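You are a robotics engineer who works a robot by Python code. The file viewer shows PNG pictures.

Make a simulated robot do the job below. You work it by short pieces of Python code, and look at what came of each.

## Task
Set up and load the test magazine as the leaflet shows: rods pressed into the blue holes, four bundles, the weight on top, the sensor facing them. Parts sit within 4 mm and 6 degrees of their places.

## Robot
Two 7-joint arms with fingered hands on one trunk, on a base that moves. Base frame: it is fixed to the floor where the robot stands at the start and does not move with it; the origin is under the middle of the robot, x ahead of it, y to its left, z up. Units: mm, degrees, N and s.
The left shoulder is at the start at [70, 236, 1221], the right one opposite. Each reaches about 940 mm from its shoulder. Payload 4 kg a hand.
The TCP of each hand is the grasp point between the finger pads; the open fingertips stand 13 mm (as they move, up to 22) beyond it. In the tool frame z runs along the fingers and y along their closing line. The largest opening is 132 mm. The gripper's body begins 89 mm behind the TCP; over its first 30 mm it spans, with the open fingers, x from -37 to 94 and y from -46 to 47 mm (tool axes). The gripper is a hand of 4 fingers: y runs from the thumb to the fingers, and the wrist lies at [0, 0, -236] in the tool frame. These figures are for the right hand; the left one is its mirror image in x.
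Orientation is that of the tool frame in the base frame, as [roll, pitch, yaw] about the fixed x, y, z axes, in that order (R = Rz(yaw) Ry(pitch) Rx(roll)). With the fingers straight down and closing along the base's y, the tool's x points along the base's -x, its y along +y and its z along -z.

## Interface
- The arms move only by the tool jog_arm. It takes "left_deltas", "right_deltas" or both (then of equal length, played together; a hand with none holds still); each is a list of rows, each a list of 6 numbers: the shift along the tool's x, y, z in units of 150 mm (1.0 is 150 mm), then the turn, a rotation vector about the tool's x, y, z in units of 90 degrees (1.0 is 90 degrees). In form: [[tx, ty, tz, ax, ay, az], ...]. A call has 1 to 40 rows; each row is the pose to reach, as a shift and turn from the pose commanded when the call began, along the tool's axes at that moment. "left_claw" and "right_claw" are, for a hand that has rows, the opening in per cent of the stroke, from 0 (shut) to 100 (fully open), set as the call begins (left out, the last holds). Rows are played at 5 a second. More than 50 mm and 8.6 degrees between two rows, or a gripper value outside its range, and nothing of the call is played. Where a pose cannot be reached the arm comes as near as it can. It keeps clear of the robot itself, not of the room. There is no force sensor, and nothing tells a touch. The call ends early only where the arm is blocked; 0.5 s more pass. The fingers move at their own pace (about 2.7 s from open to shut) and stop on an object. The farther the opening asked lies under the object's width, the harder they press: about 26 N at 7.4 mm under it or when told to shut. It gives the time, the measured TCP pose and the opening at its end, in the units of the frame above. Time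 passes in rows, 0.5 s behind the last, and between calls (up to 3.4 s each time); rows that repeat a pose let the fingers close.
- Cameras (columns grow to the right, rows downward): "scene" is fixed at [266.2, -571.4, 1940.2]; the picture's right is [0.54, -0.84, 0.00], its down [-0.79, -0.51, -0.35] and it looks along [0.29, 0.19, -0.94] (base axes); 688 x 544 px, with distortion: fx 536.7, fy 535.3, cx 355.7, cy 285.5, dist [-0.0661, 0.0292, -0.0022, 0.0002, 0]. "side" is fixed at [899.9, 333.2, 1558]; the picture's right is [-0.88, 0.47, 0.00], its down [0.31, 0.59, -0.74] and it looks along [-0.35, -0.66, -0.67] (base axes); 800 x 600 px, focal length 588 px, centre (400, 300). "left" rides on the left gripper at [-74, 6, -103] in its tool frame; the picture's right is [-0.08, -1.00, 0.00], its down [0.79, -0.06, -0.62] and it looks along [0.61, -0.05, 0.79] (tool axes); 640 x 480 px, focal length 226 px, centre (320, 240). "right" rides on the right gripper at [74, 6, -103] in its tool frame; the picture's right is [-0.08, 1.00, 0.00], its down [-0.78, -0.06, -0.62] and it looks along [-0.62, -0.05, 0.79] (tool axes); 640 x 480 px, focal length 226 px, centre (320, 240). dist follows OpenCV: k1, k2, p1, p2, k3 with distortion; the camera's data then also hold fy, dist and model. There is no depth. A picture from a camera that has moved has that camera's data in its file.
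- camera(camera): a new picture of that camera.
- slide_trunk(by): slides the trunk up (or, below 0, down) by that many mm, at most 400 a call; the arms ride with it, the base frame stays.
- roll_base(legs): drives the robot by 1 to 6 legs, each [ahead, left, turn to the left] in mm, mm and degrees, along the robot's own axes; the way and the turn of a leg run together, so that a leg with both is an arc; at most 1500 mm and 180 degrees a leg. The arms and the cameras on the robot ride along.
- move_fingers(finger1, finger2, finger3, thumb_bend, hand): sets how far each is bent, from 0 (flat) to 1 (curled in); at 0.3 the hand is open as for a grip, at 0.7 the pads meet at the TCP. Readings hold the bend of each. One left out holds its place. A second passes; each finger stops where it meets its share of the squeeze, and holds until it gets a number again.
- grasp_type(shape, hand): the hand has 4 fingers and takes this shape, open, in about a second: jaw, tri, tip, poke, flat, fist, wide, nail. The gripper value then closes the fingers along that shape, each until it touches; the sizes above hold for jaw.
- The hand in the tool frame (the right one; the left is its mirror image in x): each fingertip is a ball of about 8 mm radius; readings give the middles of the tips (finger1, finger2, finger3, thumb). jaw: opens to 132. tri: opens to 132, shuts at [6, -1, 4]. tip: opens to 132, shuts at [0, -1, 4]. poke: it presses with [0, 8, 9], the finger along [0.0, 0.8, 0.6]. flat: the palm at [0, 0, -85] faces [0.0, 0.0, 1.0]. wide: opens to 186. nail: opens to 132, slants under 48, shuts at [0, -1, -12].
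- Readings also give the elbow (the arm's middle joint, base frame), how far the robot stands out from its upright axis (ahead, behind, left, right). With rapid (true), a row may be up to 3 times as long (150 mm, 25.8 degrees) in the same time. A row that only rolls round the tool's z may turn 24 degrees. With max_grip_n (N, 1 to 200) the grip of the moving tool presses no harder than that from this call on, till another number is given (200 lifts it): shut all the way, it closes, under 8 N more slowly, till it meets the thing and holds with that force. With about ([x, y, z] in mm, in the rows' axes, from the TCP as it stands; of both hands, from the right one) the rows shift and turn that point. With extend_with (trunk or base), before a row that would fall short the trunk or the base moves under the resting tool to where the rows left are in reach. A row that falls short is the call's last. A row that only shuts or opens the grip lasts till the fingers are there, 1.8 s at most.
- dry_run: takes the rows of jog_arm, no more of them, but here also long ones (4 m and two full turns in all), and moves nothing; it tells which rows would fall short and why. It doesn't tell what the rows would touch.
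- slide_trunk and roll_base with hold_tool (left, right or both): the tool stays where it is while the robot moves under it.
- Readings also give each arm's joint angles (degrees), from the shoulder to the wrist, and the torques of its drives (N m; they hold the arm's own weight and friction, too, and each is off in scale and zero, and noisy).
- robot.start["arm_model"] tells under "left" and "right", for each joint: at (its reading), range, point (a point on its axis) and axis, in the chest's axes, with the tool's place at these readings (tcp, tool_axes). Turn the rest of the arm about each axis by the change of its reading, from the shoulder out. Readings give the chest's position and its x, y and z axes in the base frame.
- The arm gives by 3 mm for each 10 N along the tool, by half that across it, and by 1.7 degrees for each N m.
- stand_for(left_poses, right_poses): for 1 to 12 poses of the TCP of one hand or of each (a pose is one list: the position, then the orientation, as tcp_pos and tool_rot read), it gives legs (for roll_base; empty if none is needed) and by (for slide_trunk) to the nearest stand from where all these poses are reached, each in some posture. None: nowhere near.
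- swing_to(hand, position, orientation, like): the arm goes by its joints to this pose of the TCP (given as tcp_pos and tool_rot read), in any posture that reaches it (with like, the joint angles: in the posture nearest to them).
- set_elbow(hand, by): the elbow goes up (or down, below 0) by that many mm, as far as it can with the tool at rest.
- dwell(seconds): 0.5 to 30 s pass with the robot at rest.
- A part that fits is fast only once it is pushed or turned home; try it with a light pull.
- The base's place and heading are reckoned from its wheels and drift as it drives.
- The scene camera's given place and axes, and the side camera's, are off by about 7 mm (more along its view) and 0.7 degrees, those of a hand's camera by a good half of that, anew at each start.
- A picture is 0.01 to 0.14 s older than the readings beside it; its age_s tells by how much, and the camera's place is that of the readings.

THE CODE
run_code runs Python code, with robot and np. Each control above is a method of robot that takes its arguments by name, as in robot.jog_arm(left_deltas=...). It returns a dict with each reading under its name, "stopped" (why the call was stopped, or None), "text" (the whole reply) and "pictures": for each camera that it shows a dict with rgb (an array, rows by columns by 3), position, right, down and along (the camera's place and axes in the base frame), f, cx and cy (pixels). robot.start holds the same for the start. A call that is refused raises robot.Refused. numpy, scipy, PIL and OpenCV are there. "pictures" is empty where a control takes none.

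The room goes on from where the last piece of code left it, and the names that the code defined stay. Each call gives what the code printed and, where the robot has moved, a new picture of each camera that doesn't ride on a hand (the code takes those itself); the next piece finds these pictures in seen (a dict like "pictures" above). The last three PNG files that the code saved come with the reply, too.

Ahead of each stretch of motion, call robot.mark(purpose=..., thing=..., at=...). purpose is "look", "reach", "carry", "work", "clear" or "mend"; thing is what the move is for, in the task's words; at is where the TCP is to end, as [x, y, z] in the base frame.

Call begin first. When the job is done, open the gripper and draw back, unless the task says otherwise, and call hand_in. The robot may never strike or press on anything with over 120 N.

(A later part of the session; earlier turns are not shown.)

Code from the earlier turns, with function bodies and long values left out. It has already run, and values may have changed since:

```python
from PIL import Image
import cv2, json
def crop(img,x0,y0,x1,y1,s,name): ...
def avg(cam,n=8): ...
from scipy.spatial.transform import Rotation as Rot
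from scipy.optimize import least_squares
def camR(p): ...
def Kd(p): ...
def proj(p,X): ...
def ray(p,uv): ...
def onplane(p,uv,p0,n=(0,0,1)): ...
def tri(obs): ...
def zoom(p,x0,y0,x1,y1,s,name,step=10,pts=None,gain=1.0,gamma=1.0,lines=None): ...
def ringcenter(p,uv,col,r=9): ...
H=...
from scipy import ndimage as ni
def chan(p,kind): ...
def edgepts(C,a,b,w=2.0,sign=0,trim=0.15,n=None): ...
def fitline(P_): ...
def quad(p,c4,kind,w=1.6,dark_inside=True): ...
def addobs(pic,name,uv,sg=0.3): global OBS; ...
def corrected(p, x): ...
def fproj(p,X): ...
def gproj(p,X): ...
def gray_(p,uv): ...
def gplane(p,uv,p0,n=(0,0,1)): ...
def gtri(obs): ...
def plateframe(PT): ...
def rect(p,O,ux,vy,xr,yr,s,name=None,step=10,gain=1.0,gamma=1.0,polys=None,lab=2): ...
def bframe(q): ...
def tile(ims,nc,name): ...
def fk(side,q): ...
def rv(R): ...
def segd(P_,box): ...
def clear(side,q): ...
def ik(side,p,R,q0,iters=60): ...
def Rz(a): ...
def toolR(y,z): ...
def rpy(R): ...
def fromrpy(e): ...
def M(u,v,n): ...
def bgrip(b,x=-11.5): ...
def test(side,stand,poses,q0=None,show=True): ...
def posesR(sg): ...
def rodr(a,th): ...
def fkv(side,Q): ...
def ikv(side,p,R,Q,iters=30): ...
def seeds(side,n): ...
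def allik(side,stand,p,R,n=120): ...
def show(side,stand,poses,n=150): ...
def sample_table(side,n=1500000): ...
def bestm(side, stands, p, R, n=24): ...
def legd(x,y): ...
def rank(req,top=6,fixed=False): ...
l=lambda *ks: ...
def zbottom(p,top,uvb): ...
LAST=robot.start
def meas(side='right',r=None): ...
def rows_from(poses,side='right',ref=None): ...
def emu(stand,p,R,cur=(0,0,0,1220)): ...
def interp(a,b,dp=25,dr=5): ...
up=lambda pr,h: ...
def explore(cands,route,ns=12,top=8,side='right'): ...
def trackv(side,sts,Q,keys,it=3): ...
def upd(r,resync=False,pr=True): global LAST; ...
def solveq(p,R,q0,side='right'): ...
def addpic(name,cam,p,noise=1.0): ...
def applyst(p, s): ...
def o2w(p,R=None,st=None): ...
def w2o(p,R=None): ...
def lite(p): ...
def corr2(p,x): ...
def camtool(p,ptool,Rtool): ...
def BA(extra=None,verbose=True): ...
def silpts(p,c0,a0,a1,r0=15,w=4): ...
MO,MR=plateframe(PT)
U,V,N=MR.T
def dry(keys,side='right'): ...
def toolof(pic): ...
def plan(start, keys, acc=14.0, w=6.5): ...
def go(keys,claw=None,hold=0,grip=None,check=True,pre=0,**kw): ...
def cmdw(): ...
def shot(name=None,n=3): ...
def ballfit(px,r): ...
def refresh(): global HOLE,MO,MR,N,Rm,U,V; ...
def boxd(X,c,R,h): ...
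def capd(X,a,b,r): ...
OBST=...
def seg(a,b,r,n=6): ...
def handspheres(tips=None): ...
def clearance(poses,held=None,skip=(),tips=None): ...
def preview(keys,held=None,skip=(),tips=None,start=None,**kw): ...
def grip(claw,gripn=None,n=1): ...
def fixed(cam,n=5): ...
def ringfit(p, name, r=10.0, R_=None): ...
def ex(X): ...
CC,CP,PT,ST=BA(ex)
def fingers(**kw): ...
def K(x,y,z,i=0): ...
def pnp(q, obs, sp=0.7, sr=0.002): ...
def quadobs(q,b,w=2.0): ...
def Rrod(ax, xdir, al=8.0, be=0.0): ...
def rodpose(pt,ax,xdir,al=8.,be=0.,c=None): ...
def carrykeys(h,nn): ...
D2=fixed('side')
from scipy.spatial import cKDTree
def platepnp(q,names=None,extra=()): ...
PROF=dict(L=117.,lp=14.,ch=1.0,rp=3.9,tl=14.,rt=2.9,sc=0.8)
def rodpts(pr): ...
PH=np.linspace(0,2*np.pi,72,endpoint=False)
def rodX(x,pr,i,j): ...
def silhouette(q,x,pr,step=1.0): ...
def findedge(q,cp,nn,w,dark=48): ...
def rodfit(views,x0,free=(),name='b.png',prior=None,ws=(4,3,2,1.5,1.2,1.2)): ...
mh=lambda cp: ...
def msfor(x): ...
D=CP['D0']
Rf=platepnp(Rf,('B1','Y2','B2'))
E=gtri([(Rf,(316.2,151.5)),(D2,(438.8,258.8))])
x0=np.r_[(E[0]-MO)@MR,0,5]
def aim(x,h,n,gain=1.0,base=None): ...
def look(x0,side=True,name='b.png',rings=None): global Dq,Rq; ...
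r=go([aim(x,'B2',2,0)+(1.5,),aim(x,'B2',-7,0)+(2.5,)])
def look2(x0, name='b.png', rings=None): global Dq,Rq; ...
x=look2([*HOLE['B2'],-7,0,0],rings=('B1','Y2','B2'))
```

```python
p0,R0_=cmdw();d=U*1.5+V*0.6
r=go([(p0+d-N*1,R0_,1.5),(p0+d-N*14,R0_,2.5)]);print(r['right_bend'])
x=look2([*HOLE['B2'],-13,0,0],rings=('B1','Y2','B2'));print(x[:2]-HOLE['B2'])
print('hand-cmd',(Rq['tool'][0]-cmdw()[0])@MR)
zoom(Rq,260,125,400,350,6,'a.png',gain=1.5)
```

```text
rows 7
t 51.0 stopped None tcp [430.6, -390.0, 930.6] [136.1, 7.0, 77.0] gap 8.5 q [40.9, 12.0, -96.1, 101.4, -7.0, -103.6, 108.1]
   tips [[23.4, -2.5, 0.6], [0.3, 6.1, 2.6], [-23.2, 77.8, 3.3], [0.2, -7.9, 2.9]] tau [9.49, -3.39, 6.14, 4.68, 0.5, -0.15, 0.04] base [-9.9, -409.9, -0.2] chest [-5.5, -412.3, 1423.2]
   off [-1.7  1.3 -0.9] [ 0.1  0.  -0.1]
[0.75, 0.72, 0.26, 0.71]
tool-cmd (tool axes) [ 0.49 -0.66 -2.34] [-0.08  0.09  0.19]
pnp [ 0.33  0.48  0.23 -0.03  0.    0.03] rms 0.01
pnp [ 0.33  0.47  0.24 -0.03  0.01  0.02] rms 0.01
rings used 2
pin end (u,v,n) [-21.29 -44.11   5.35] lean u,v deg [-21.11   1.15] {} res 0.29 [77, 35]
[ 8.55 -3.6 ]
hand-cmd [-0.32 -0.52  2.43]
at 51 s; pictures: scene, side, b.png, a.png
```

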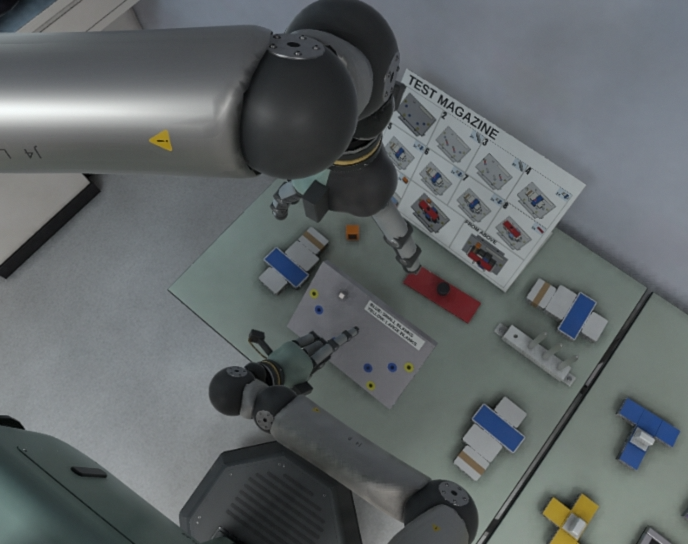

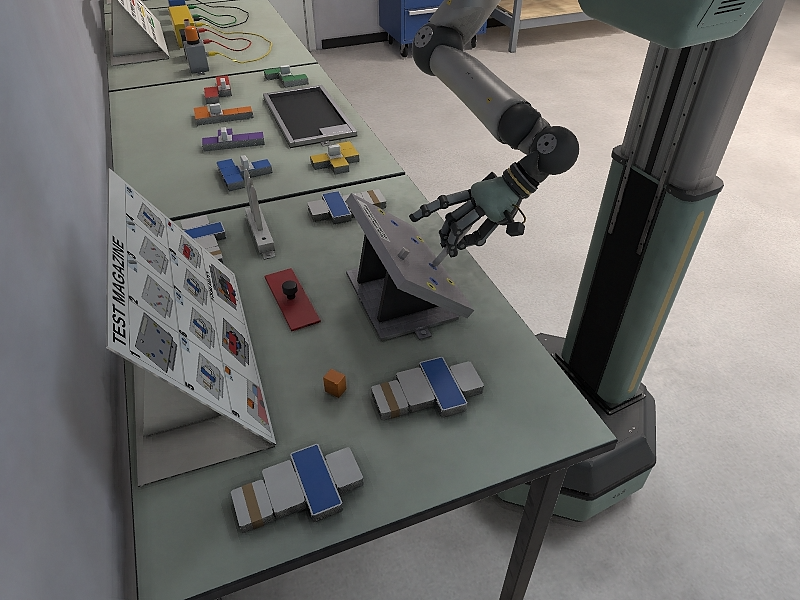

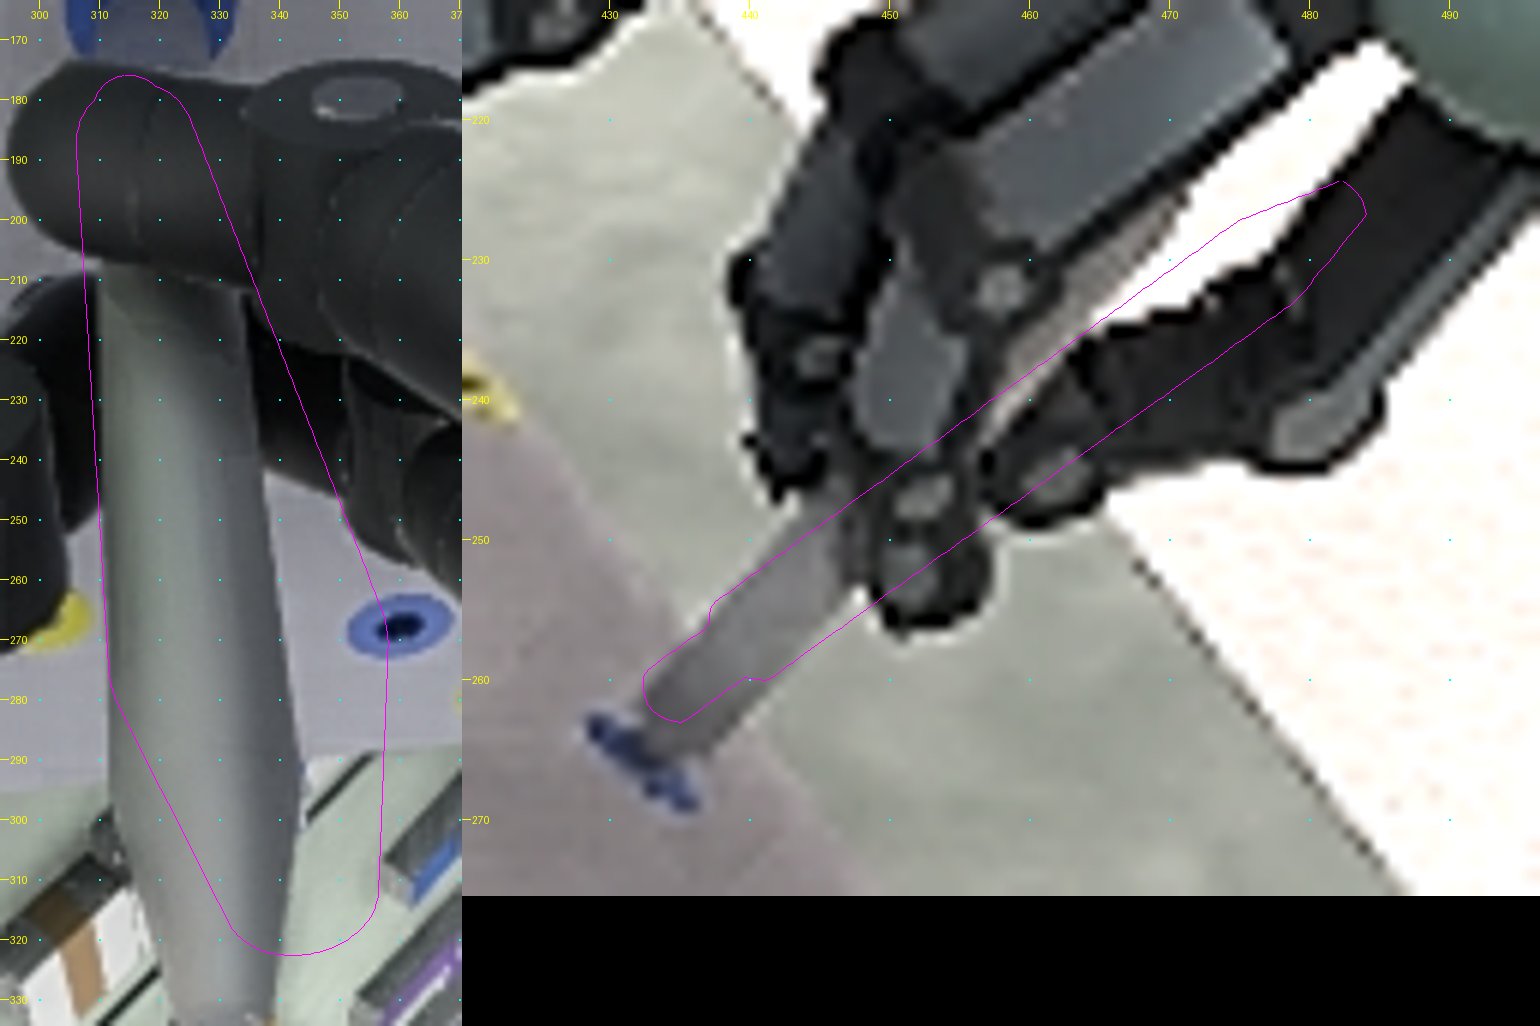

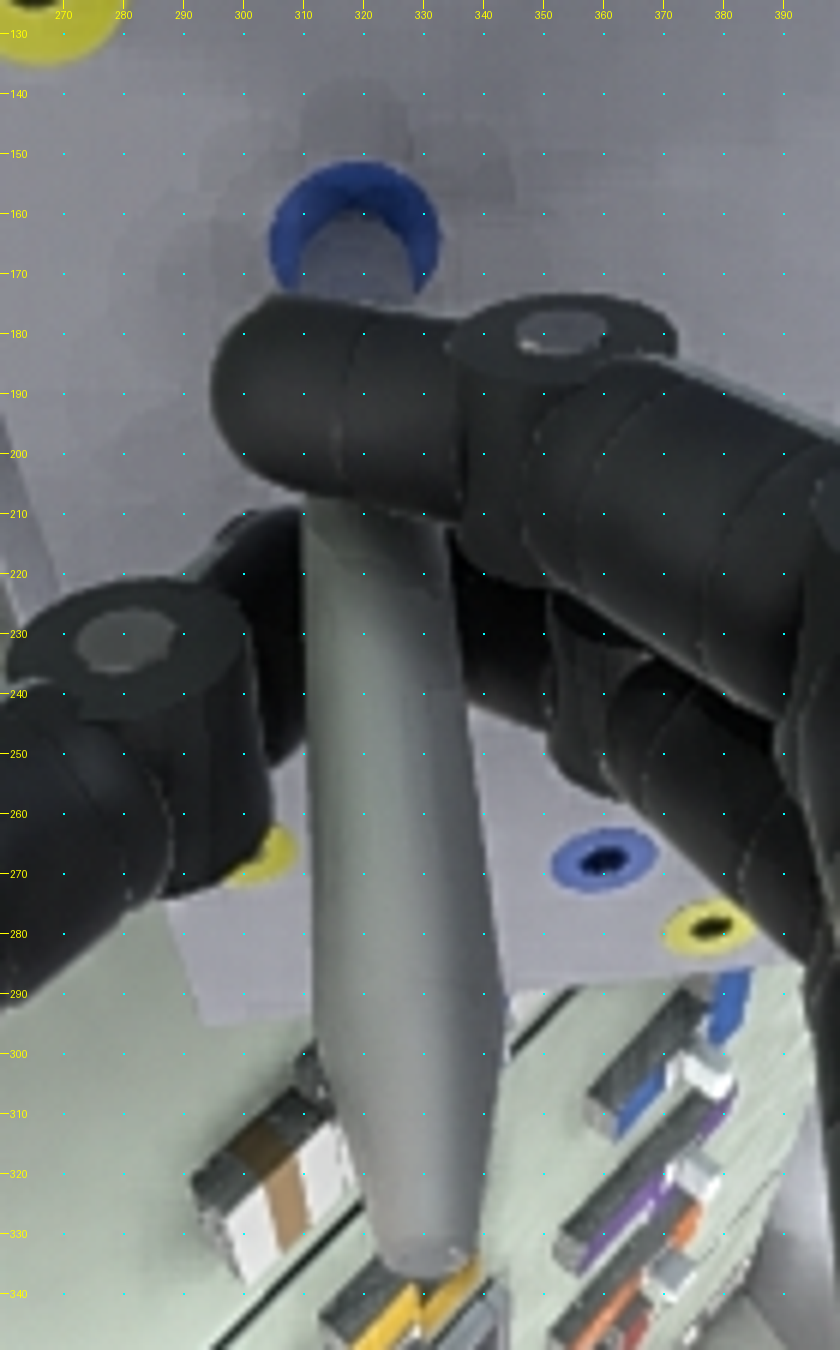

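```python
def depthfit(h,name='b.png',tipuv=None):
    # rod standing in hole h: scan the depth, then refine
    best=None
    for n in np.arange(-15,0,1.):
        x0=np.array([*HOLE[h],n,0,0]);cp,nn,I,J=silhouette(Rq,x0,PROF);k=cp[:,1]>max(248,cp[:,1].max()-45)
        e,ok,g,lum=findedge(Rq,cp[k],nn[k],2.5);end=np.abs(nn[k][:,1])>.7
        sc=np.minimum(g,25)[end&ok].sum()/max(end.sum(),1)*2+np.minimum(g,25)[ok].sum()/len(g)
        if best is None or sc>best[0]: best=(sc,n)
    print('scan',best)
    a=gproj(Dq,M(*HOLE[h],0))[0];b=gproj(Dq,M(*HOLE[h],10))[0];d=(b-a)/np.linalg.norm(b-a)
    ms=lambda cp:((cp-a)@d>1.5)&((cp-a)@d<15);v0=gproj(Rq,M(HOLE[h][0]-5,HOLE[h][1],0))[0][1]
    return rodfit([(Rq,lambda cp:((cp[:,1]<172)&(cp[:,1]>v0))|(cp[:,1]>248)),(Dq,ms)],np.array([*HOLE[h],best[1],0,0]),name=name,ws=(3,2,1.5,1.2,1.2))[0]
x=depthfit('B2');print(x[:2]-HOLE['B2'])
p,R=Rq['tool'];print('tip in tool',(M(*x[:3])+N*118.3-p)@R)
```

```text
scan (np.float64(37.94704055786133), np.float64(-6.0))
pin end (u,v,n) [-28.54 -40.16  -1.09] lean u,v deg [-7.65 -0.71] {} res 0.3 [101, 27]
[1.3  0.35]
tip in tool [ -2.33   8.43 -69.78]
at 51 s; pictures: b.png
```

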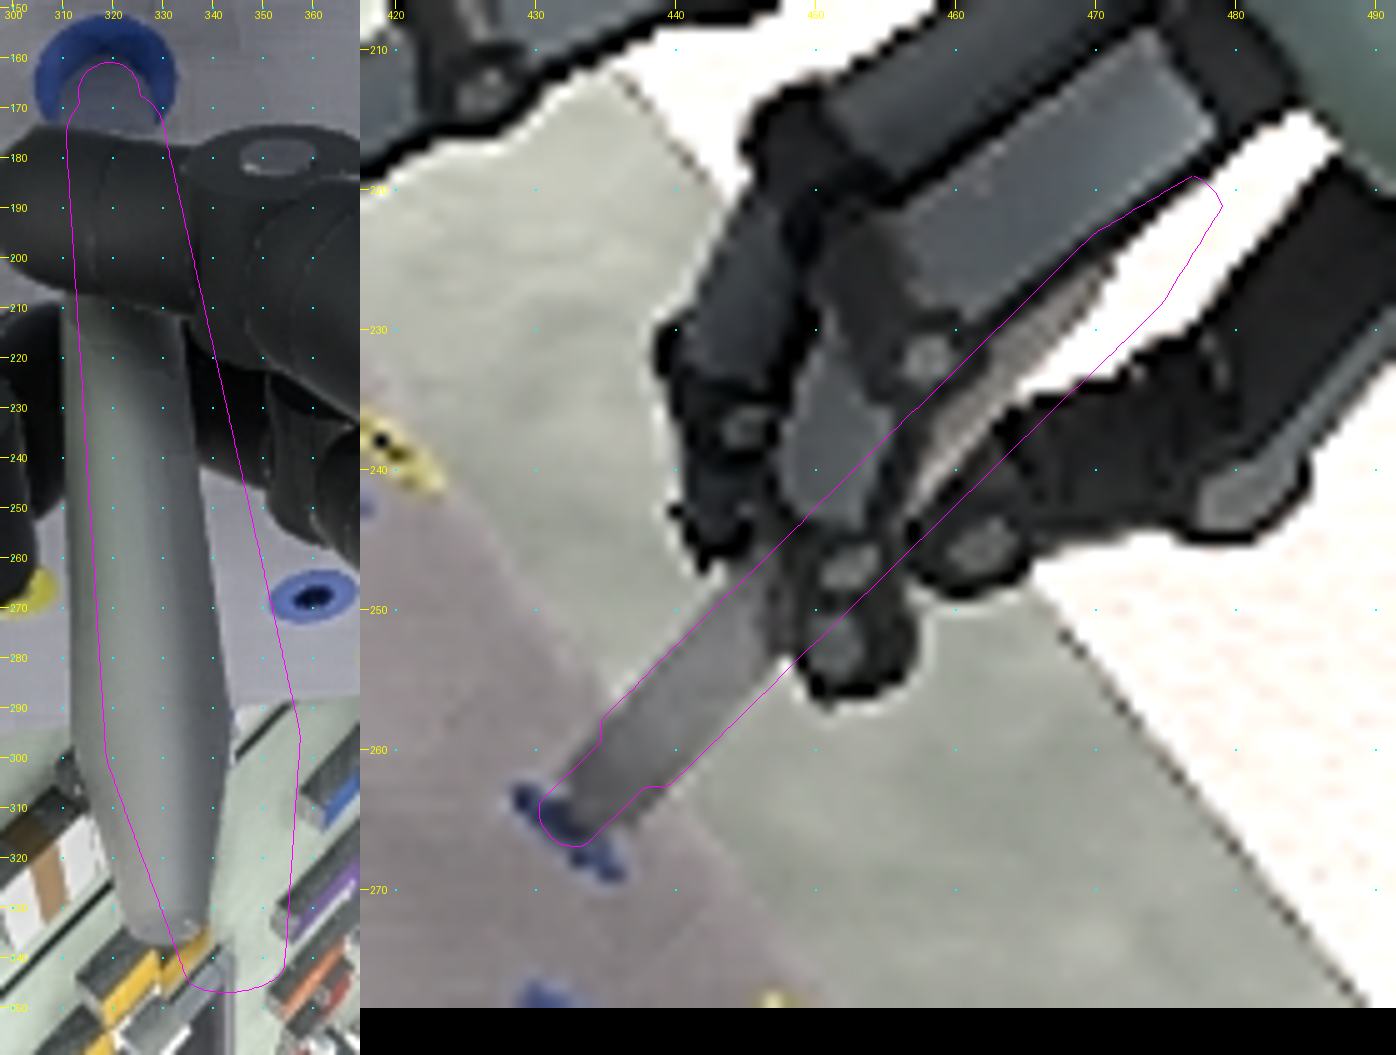

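```python
def scanrod(q,x0,ns,lvs,lus=(0,)):
    best=None;img=q['f32'];gx=ni.gaussian_filter(img,(1,1,0),order=(0,1,0));gy=ni.gaussian_filter(img,(1,1,0),order=(1,0,0))
    cp,nn,I,J=silhouette(q,np.array(x0,float),PROF);k=cp[:,1]>250;nn,I,J=nn[k],I[k],J[k];wt=np.where(np.abs(nn[:,1])>.6,4.,1.)
    for n in ns:
        for lv_ in lvs:
            for lu_ in lus:
                x=np.array([x0[0],x0[1],n,lu_,lv_]);uv=fproj(q,rodX(x,PROF,I,J));u,v=np.clip(uv[:,0].round().astype(int),0,639),np.clip(uv[:,1].round().astype(int),0,479)
                g=np.linalg.norm(gx[v,u]*nn[:,:1]+gy[v,u]*nn[:,1:],axis=1);sc=(np.minimum(g,14)*wt).sum()
                if best is None or sc>best[0]: best=(sc,x)
    return best[1]
def depthfit(h,name='b.png'):
    x0=scanrod(Rq,[*HOLE[h],-10,0,0],np.arange(-15,0,.5),np.arange(-9,9.1,.4),(-2,0,2));print('scan',x0)
    a=gproj(Dq,M(*HOLE[h],0))[0];b=gproj(Dq,M(*HOLE[h],10))[0];d=(b-a)/np.linalg.norm(b-a)
    ms=lambda cp:((cp-a)@d>1.5)&((cp-a)@d<15);v0=gproj(Rq,M(HOLE[h][0]-6,HOLE[h][1],0))[0][1]
    return rodfit([(Rq,lambda cp:((cp[:,1]<172)&(cp[:,1]>v0))|(cp[:,1]>248)),(Dq,ms)],x0,name=name,ws=(2.5,2,1.5,1.2,1.2))[0]
x=depthfit('B2');print(x[:2]-HOLE['B2'])
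p,R=Rq['tool'];print('tip in tool',(M(*x[:3])+(N+U*x[3]/100+V*x[4]/100)*118.3-p)@R)
```

```text
scan [-29.84 -40.5   -9.5    0.    -3.8 ]
pin end (u,v,n) [-30.05 -40.42  -9.34] lean u,v deg [-0.18 -2.18] {} res 0.15 [200, 33]
[-0.21  0.09]
tip in tool [  0.85   3.14 -62.29]
at 51 s; pictures: b.png
```

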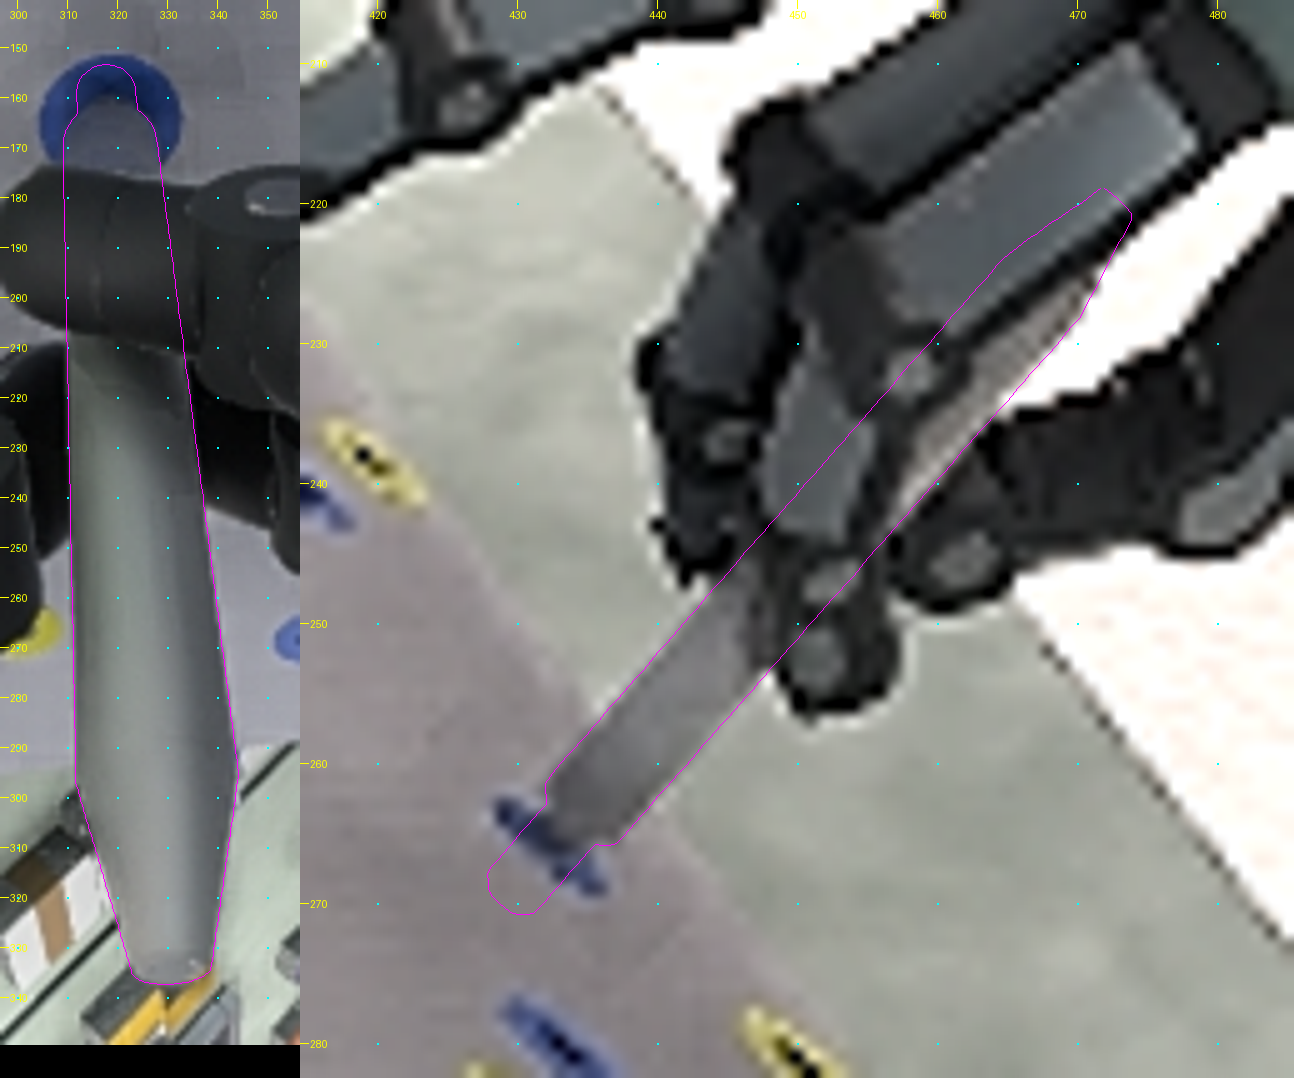

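```python
r=fingers(finger2=0.6,thumb_bend=0.6)
def presspose(h,n,xd=None,x=3.):
    xd=-U if xd is None else xd;R=toolR(np.cross(-N,xd),-N);return M(*HOLE[h],n)-R[:,0]*x,R
k=[presspose('B2',28)+(8,2),presspose('B2',12)+(3,)]
OBST['rB2']=lambda X:capd(X,M(*HOLE['B2'],0),M(*HOLE['B2'],100),6)
preview(k[:1],skip=('foot',))
r=go(k,hold=1)
Rq=platepnp(shot('a.png'),('B1','Y2','B2','B4','Y4','Y3'));Dq=fixed('side',4)
print('hand in plate',(Rq['tool'][0]-MO)@MR,'hand-cmd',(Rq['tool'][0]-cmdw()[0])@MR)
zoom(Dq,400,200,500,290,10,'c.png',gain=1.4,lines=[silhouette(Dq,np.array([*HOLE['B2'],-14,0,0]),PROF,.5)[0]])
zoom(Rq,240,140,400,420,4,'b.png',gain=1.5,lines=[silhouette(Rq,np.array([*HOLE['B2'],-14,0,0]),PROF,.5)[0]])
```

```text
t 52.3 stopped None tcp [431.7, -391.8, 931.4] [136.1, 7.1, 77.0] gap 17.6 q [40.9, 11.9, -96.1, 101.2, -7.0, -103.5, 108.1]
   tips [[23.4, -3.5, -2.1], [-0.2, 23.9, 4.2], [-23.2, 77.8, 3.3], [-0.2, -24.5, 3.2]] tau [9.15, -4.39, 6.6, 6.39, 0.43, -0.27, 0.0] base [-9.9, -409.9, -0.2] chest [-4.2, -412.0, 1421.8]
   bend [0.76, 0.6, 0.26, 0.6]
clearance 4 rows {'hand:plate': (13.8, 3), 'hand:rB2': (-0.9, 0)}
rows 10
t 54.7 stopped None tcp [453.3, -384.1, 910.0] [140.0, 0.2, 83.9] gap 18.9 q [41.0, 17.1, -93.9, 101.7, -7.3, -88.5, 105.6]
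   tips [[22.6, -1.4, -1.1], [0.3, 24.1, 4.5], [-23.2, 77.8, 3.3], [-0.5, -25.4, 3.3]] tau [9.67, 0.43, 6.78, 2.52, 0.58, -0.08, 0.01] base [-10.0, -409.9, -0.2] chest [-6.4, -412.5, 1422.9]
   off [-3.4  1.7  1.9] [-0.2 -0.   0.1]
tool-cmd (tool axes) [ 0.53 -0.34 -4.56] [ 0.04 -0.08 -0.17]
pnp [-0.2   0.01 -0.43  0.13 -0.03 -0.02] rms 0.02
pnp [-0.16  0.04 -0.42  0.14 -0.05 -0.02] rms 0.02
rings used 4
hand in plate [-27.86 -41.08  16.74] hand-cmd [-1.02 -0.58  4.74]
at 55 s; pictures: scene, side, a.png, c.png, b.png
```

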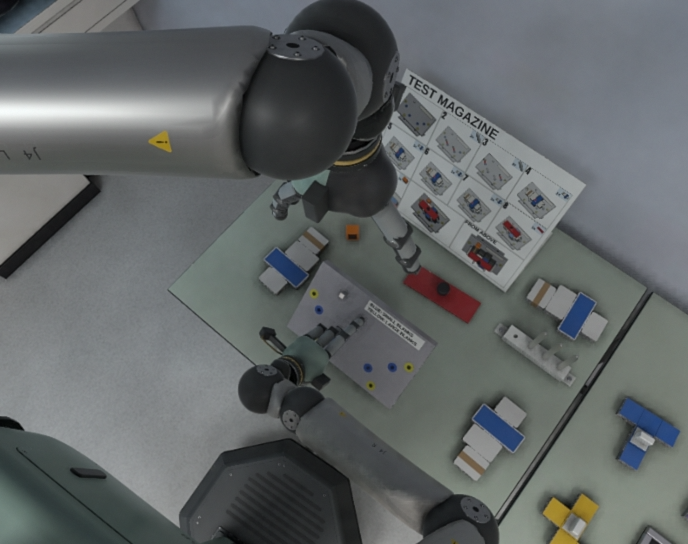

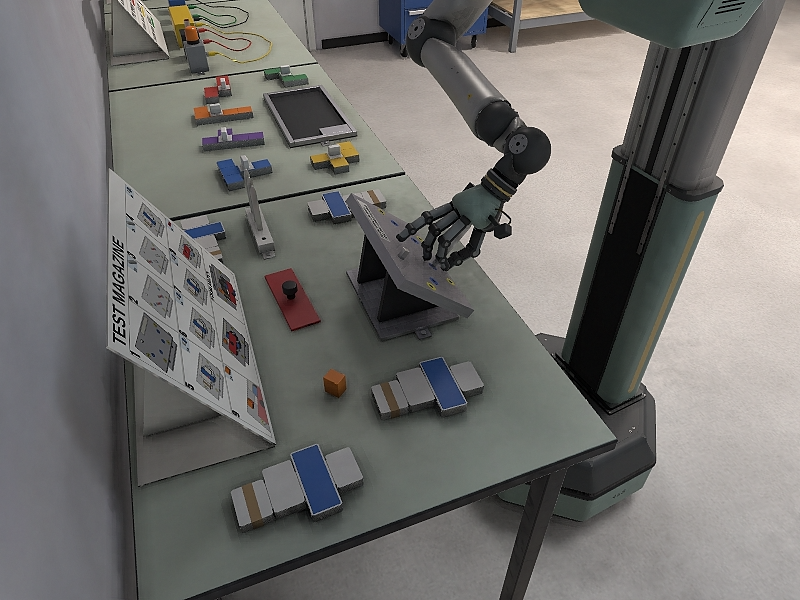

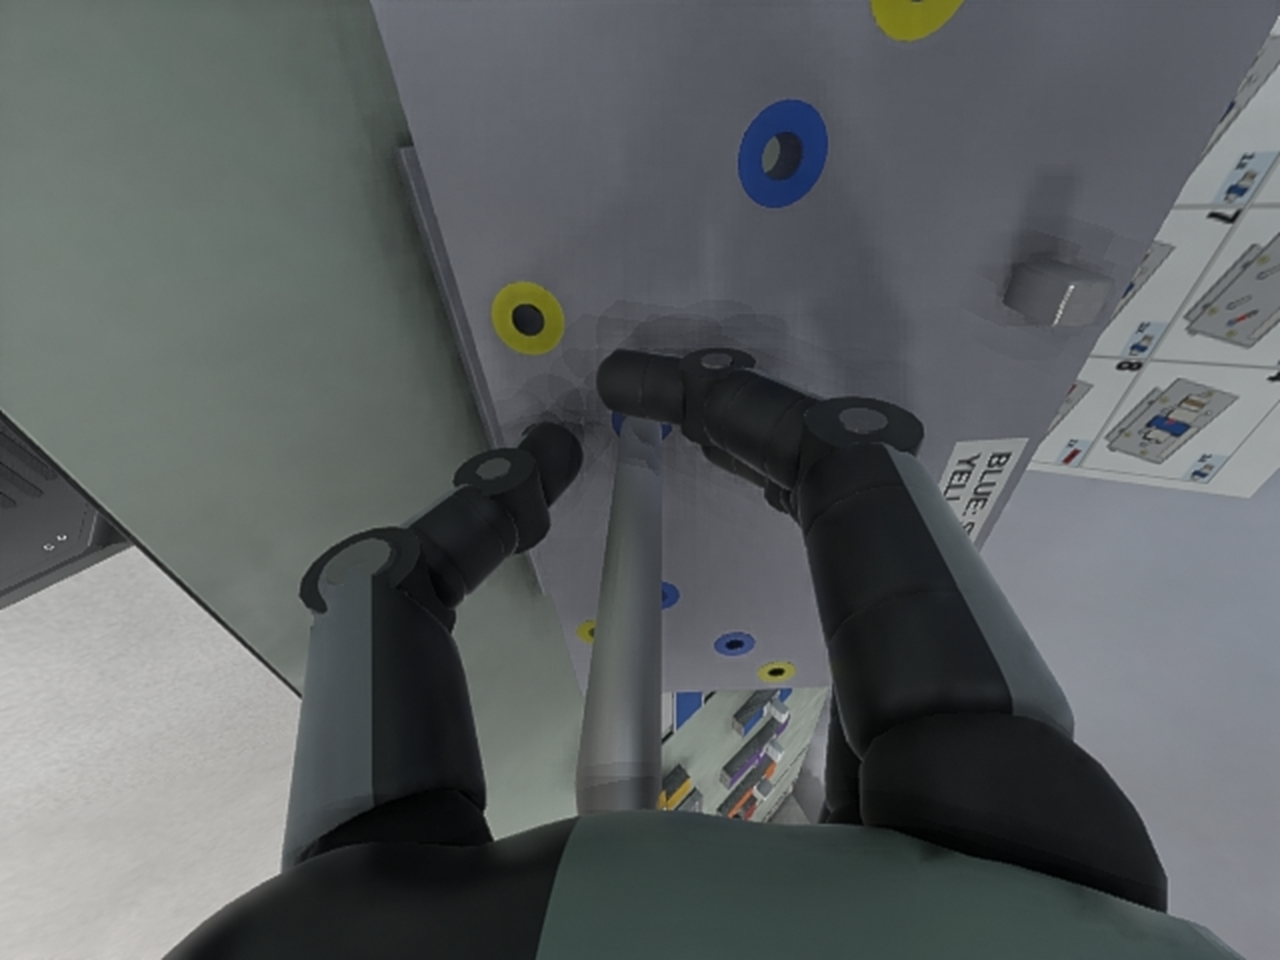

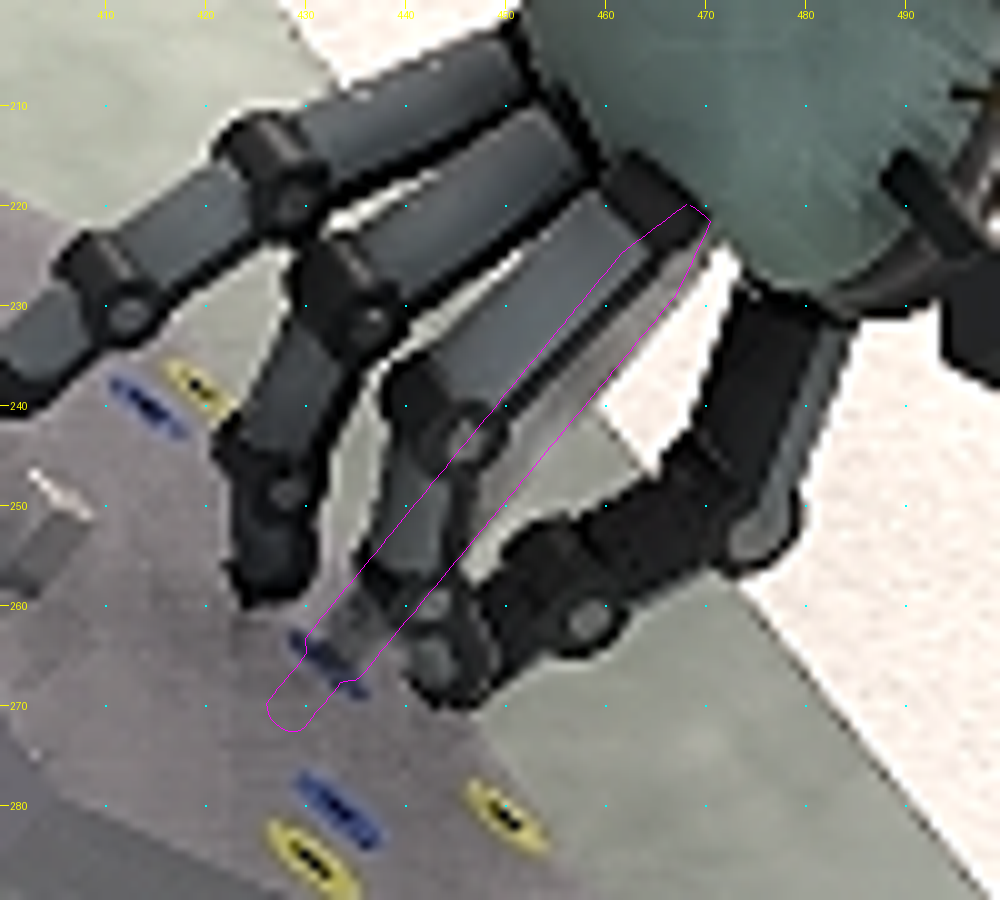

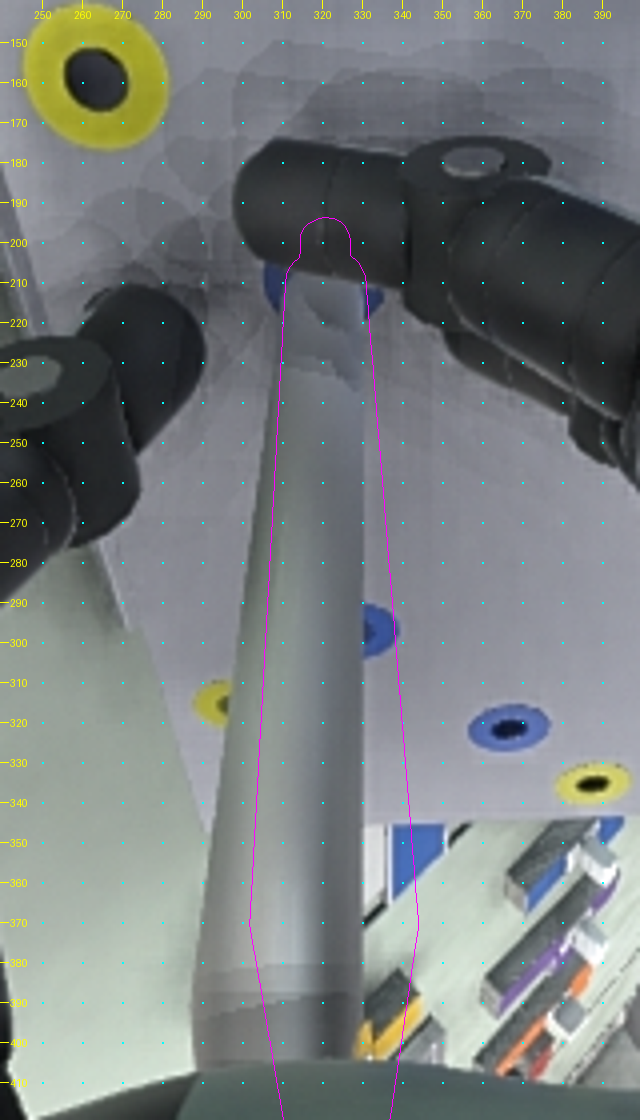

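```python
def standfit(q,h,n0,lv0,mask,name='b.png',side=None):
    x=np.array([*HOLE[h],n0,0,lv0],float)
    for w in (5,3,2,1.5,1.2):
        cp,nn,I,J=silhouette(q,x,PROF);e,ok,g,lum=findedge(q,cp,nn,w);ok&=mask(cp)
        def full(z): return np.array([HOLE[h][0]+z[1]/100*(z[0]/2),HOLE[h][1]+z[2]/100*(z[0]/2),*z])
        s=least_squares(lambda z:np.r_[((fproj(q,rodX(full(z),PROF,I[ok],J[ok]))-e[ok])*nn[ok]).sum(1),z[1]/3],x[2:],loss='cauchy',f_scale=max(.3,w/4));x=full(s.x)
    print('depth',x[2].round(2),'lean',np.degrees(x[3:]/100),np.median(np.abs(s.fun)).round(2),ok.sum())
    cp=silhouette(q,x,PROF,.5)[0];a=np.maximum(np.floor(cp.min(0)-15).astype(int),0);b=np.minimum(np.ceil(cp.max(0)+15).astype(int),[640,480])
    zoom(q,a[0],a[1],b[0],b[1],min(12,1200//(b-a).max()),name,gain=1.6,lines=[cp]);return x
x=standfit(Rq,'B2',-9.5,-4,lambda cp:(cp[:,1]>215)&(cp[:,1]<403))
p,R=Rq['tool'];print('tip in tool',(M(*x[:3])+(N+U*x[3]/100+V*x[4]/100)*118.3-p)@R)
print(LAST['right_joint torques'])
```

```text
depth -9.3 lean [ 1.2 -2.4] 0.12 355
tip in tool [ -0.27  -4.31 -92.26]
[9.67, 0.43, 6.78, 2.52, 0.58, -0.08, 0.01]
at 55 s; pictures: b.png
```

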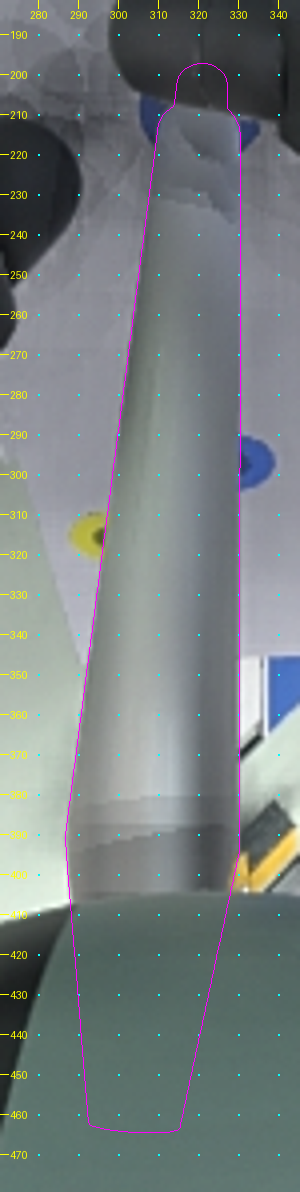

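```python
r=go([presspose('B2',27)+(6,)])
r=upd(robot.grasp_type(shape='wide',hand='right'));print(r['right_bend'])
```

```text
rows 3
t 55.7 stopped None tcp [446.5, -385.7, 918.3] [140.0, 0.2, 83.8] gap 18.9 q [40.8, 17.6, -93.7, 103.8, -7.2, -90.4, 105.4]
   tips [[22.6, -1.4, -1.1], [0.3, 24.1, 4.5], [-23.2, 77.8, 3.3], [-0.5, -25.4, 3.3]] tau [9.25, -3.77, 6.84, 6.25, 0.57, -0.08, -0.03] base [-9.8, -409.9, -0.2] chest [-5.1, -413.0, 1423.1]
   off [-0.6 -0.9 -1.3] [-0.2 -0.  -0. ]
t 56.6 stopped None tcp [446.8, -385.4, 918.0] [140.0, 0.2, 83.8] gap 145.3 q [40.8, 17.5, -93.7, 103.8, -7.2, -90.4, 105.4]
   tips [[22.7, 94.9, -6.9], [-0.2, 94.6, -6.9], [-23.1, 100.5, -11.7], [0.4, -94.8, -10.3]] tau [9.76, -3.39, 6.61, 6.78, 0.61, -0.07, -0.03] base [-9.9, -409.9, -0.2] chest [-4.8, -413.0, 1423.2]
[0.1, 0.1, 0.04, 0.34]
at 57 s; pictures: scene, side
```

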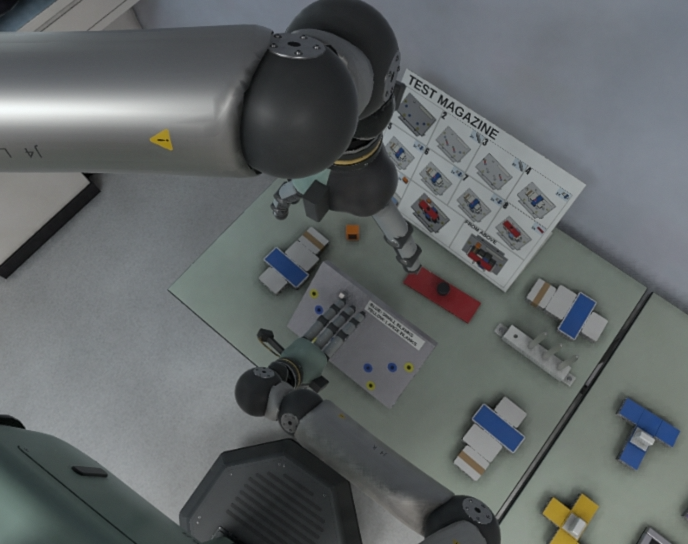

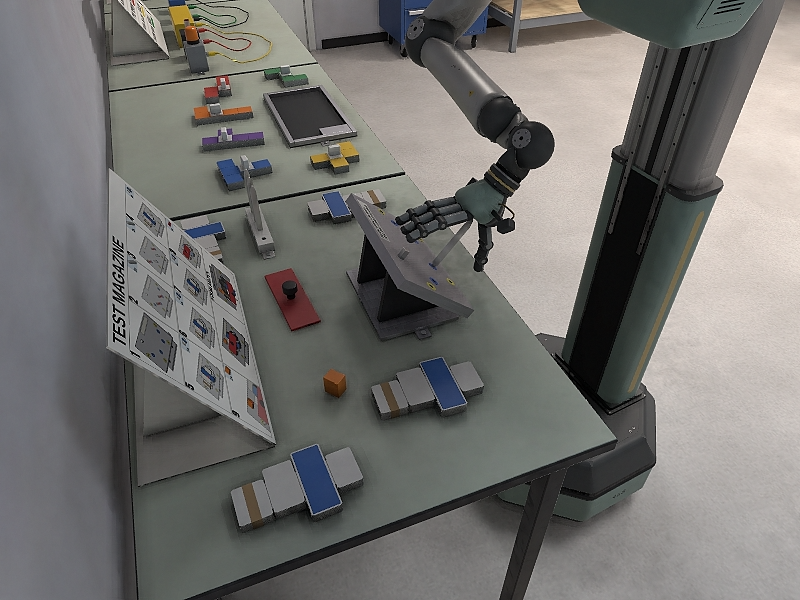

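```python
xd=Rot.from_rotvec(N*np.radians(-8)).apply(-U)
def pp(h,n,du=0,dv=0,xd=None,x=2.):
    p,R=presspose(h,n,xd,x);return p+U*du+V*dv,R
k=[pp('B2',16,1.5,-4,xd)+(5,),pp('B2',14,0,0.5,xd)+(2.5,),pp('B2',3,0,0.5,xd)+(3,)]
preview([pp('B2',10,0,0,xd)+(5,)],skip=('foot','rB2'))
r=go(k,hold=1)
Rq=platepnp(shot('a.png'),('B1','Y2','B2','B4','Y4','Y3'));Dq=fixed('side',4)
print('hand in plate',(Rq['tool'][0]-MO)@MR,'hand-cmd',(Rq['tool'][0]-cmdw()[0])@MR)
zoom(Dq,400,200,500,290,10,'c.png',gain=1.4,lines=[silhouette(Dq,np.array([*HOLE['B2'],-14,0,0]),PROF,.5)[0]])
zoom(Rq,240,140,400,420,4,'b.png',gain=1.5,lines=[silhouette(Rq,np.array([*HOLE['B2'],-14,0,0]),PROF,.5)[0]])
```

```text
clearance 4 rows {'hand:table': (21.5, 3), 'hand:plate': (6.9, 3), 'hand:post': (4.9, 1)}
rows 10
t 59.0 stopped None tcp [455.7, -382.4, 906.0] [140.7, -5.3, 77.9] gap 185.3 q [40.6, 17.0, -93.9, 100.4, -3.3, -87.0, 109.8]
   tips [[23.3, 102.7, -12.7], [0.2, 102.1, -13.0], [-22.8, 103.4, -13.6], [-0.1, -103.0, -16.1]] tau [9.4, 2.07, 6.32, 0.55, 0.44, 0.05, 0.0] base [-10.0, -409.9, -0.2] chest [-7.4, -412.1, 1422.1]
   off [-7.   3.1  4.7] [0.2 0.3 0.3]
tool-cmd (tool axes) [ 2.41 -1.67 -6.85] [ 0.45  0.36 -0.05]
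pnp [ 1.11  0.81 -0.43 -0.02  0.04  0.01] rms 0.01
pnp [ 1.11  0.81 -0.43 -0.03  0.04  0.01] rms 0.01
rings used 3
hand in plate [-29.81 -40.52  10.71] hand-cmd [-1.95 -0.24  7.71]
at 59 s; pictures: scene, side, a.png, c.png, b.png
```

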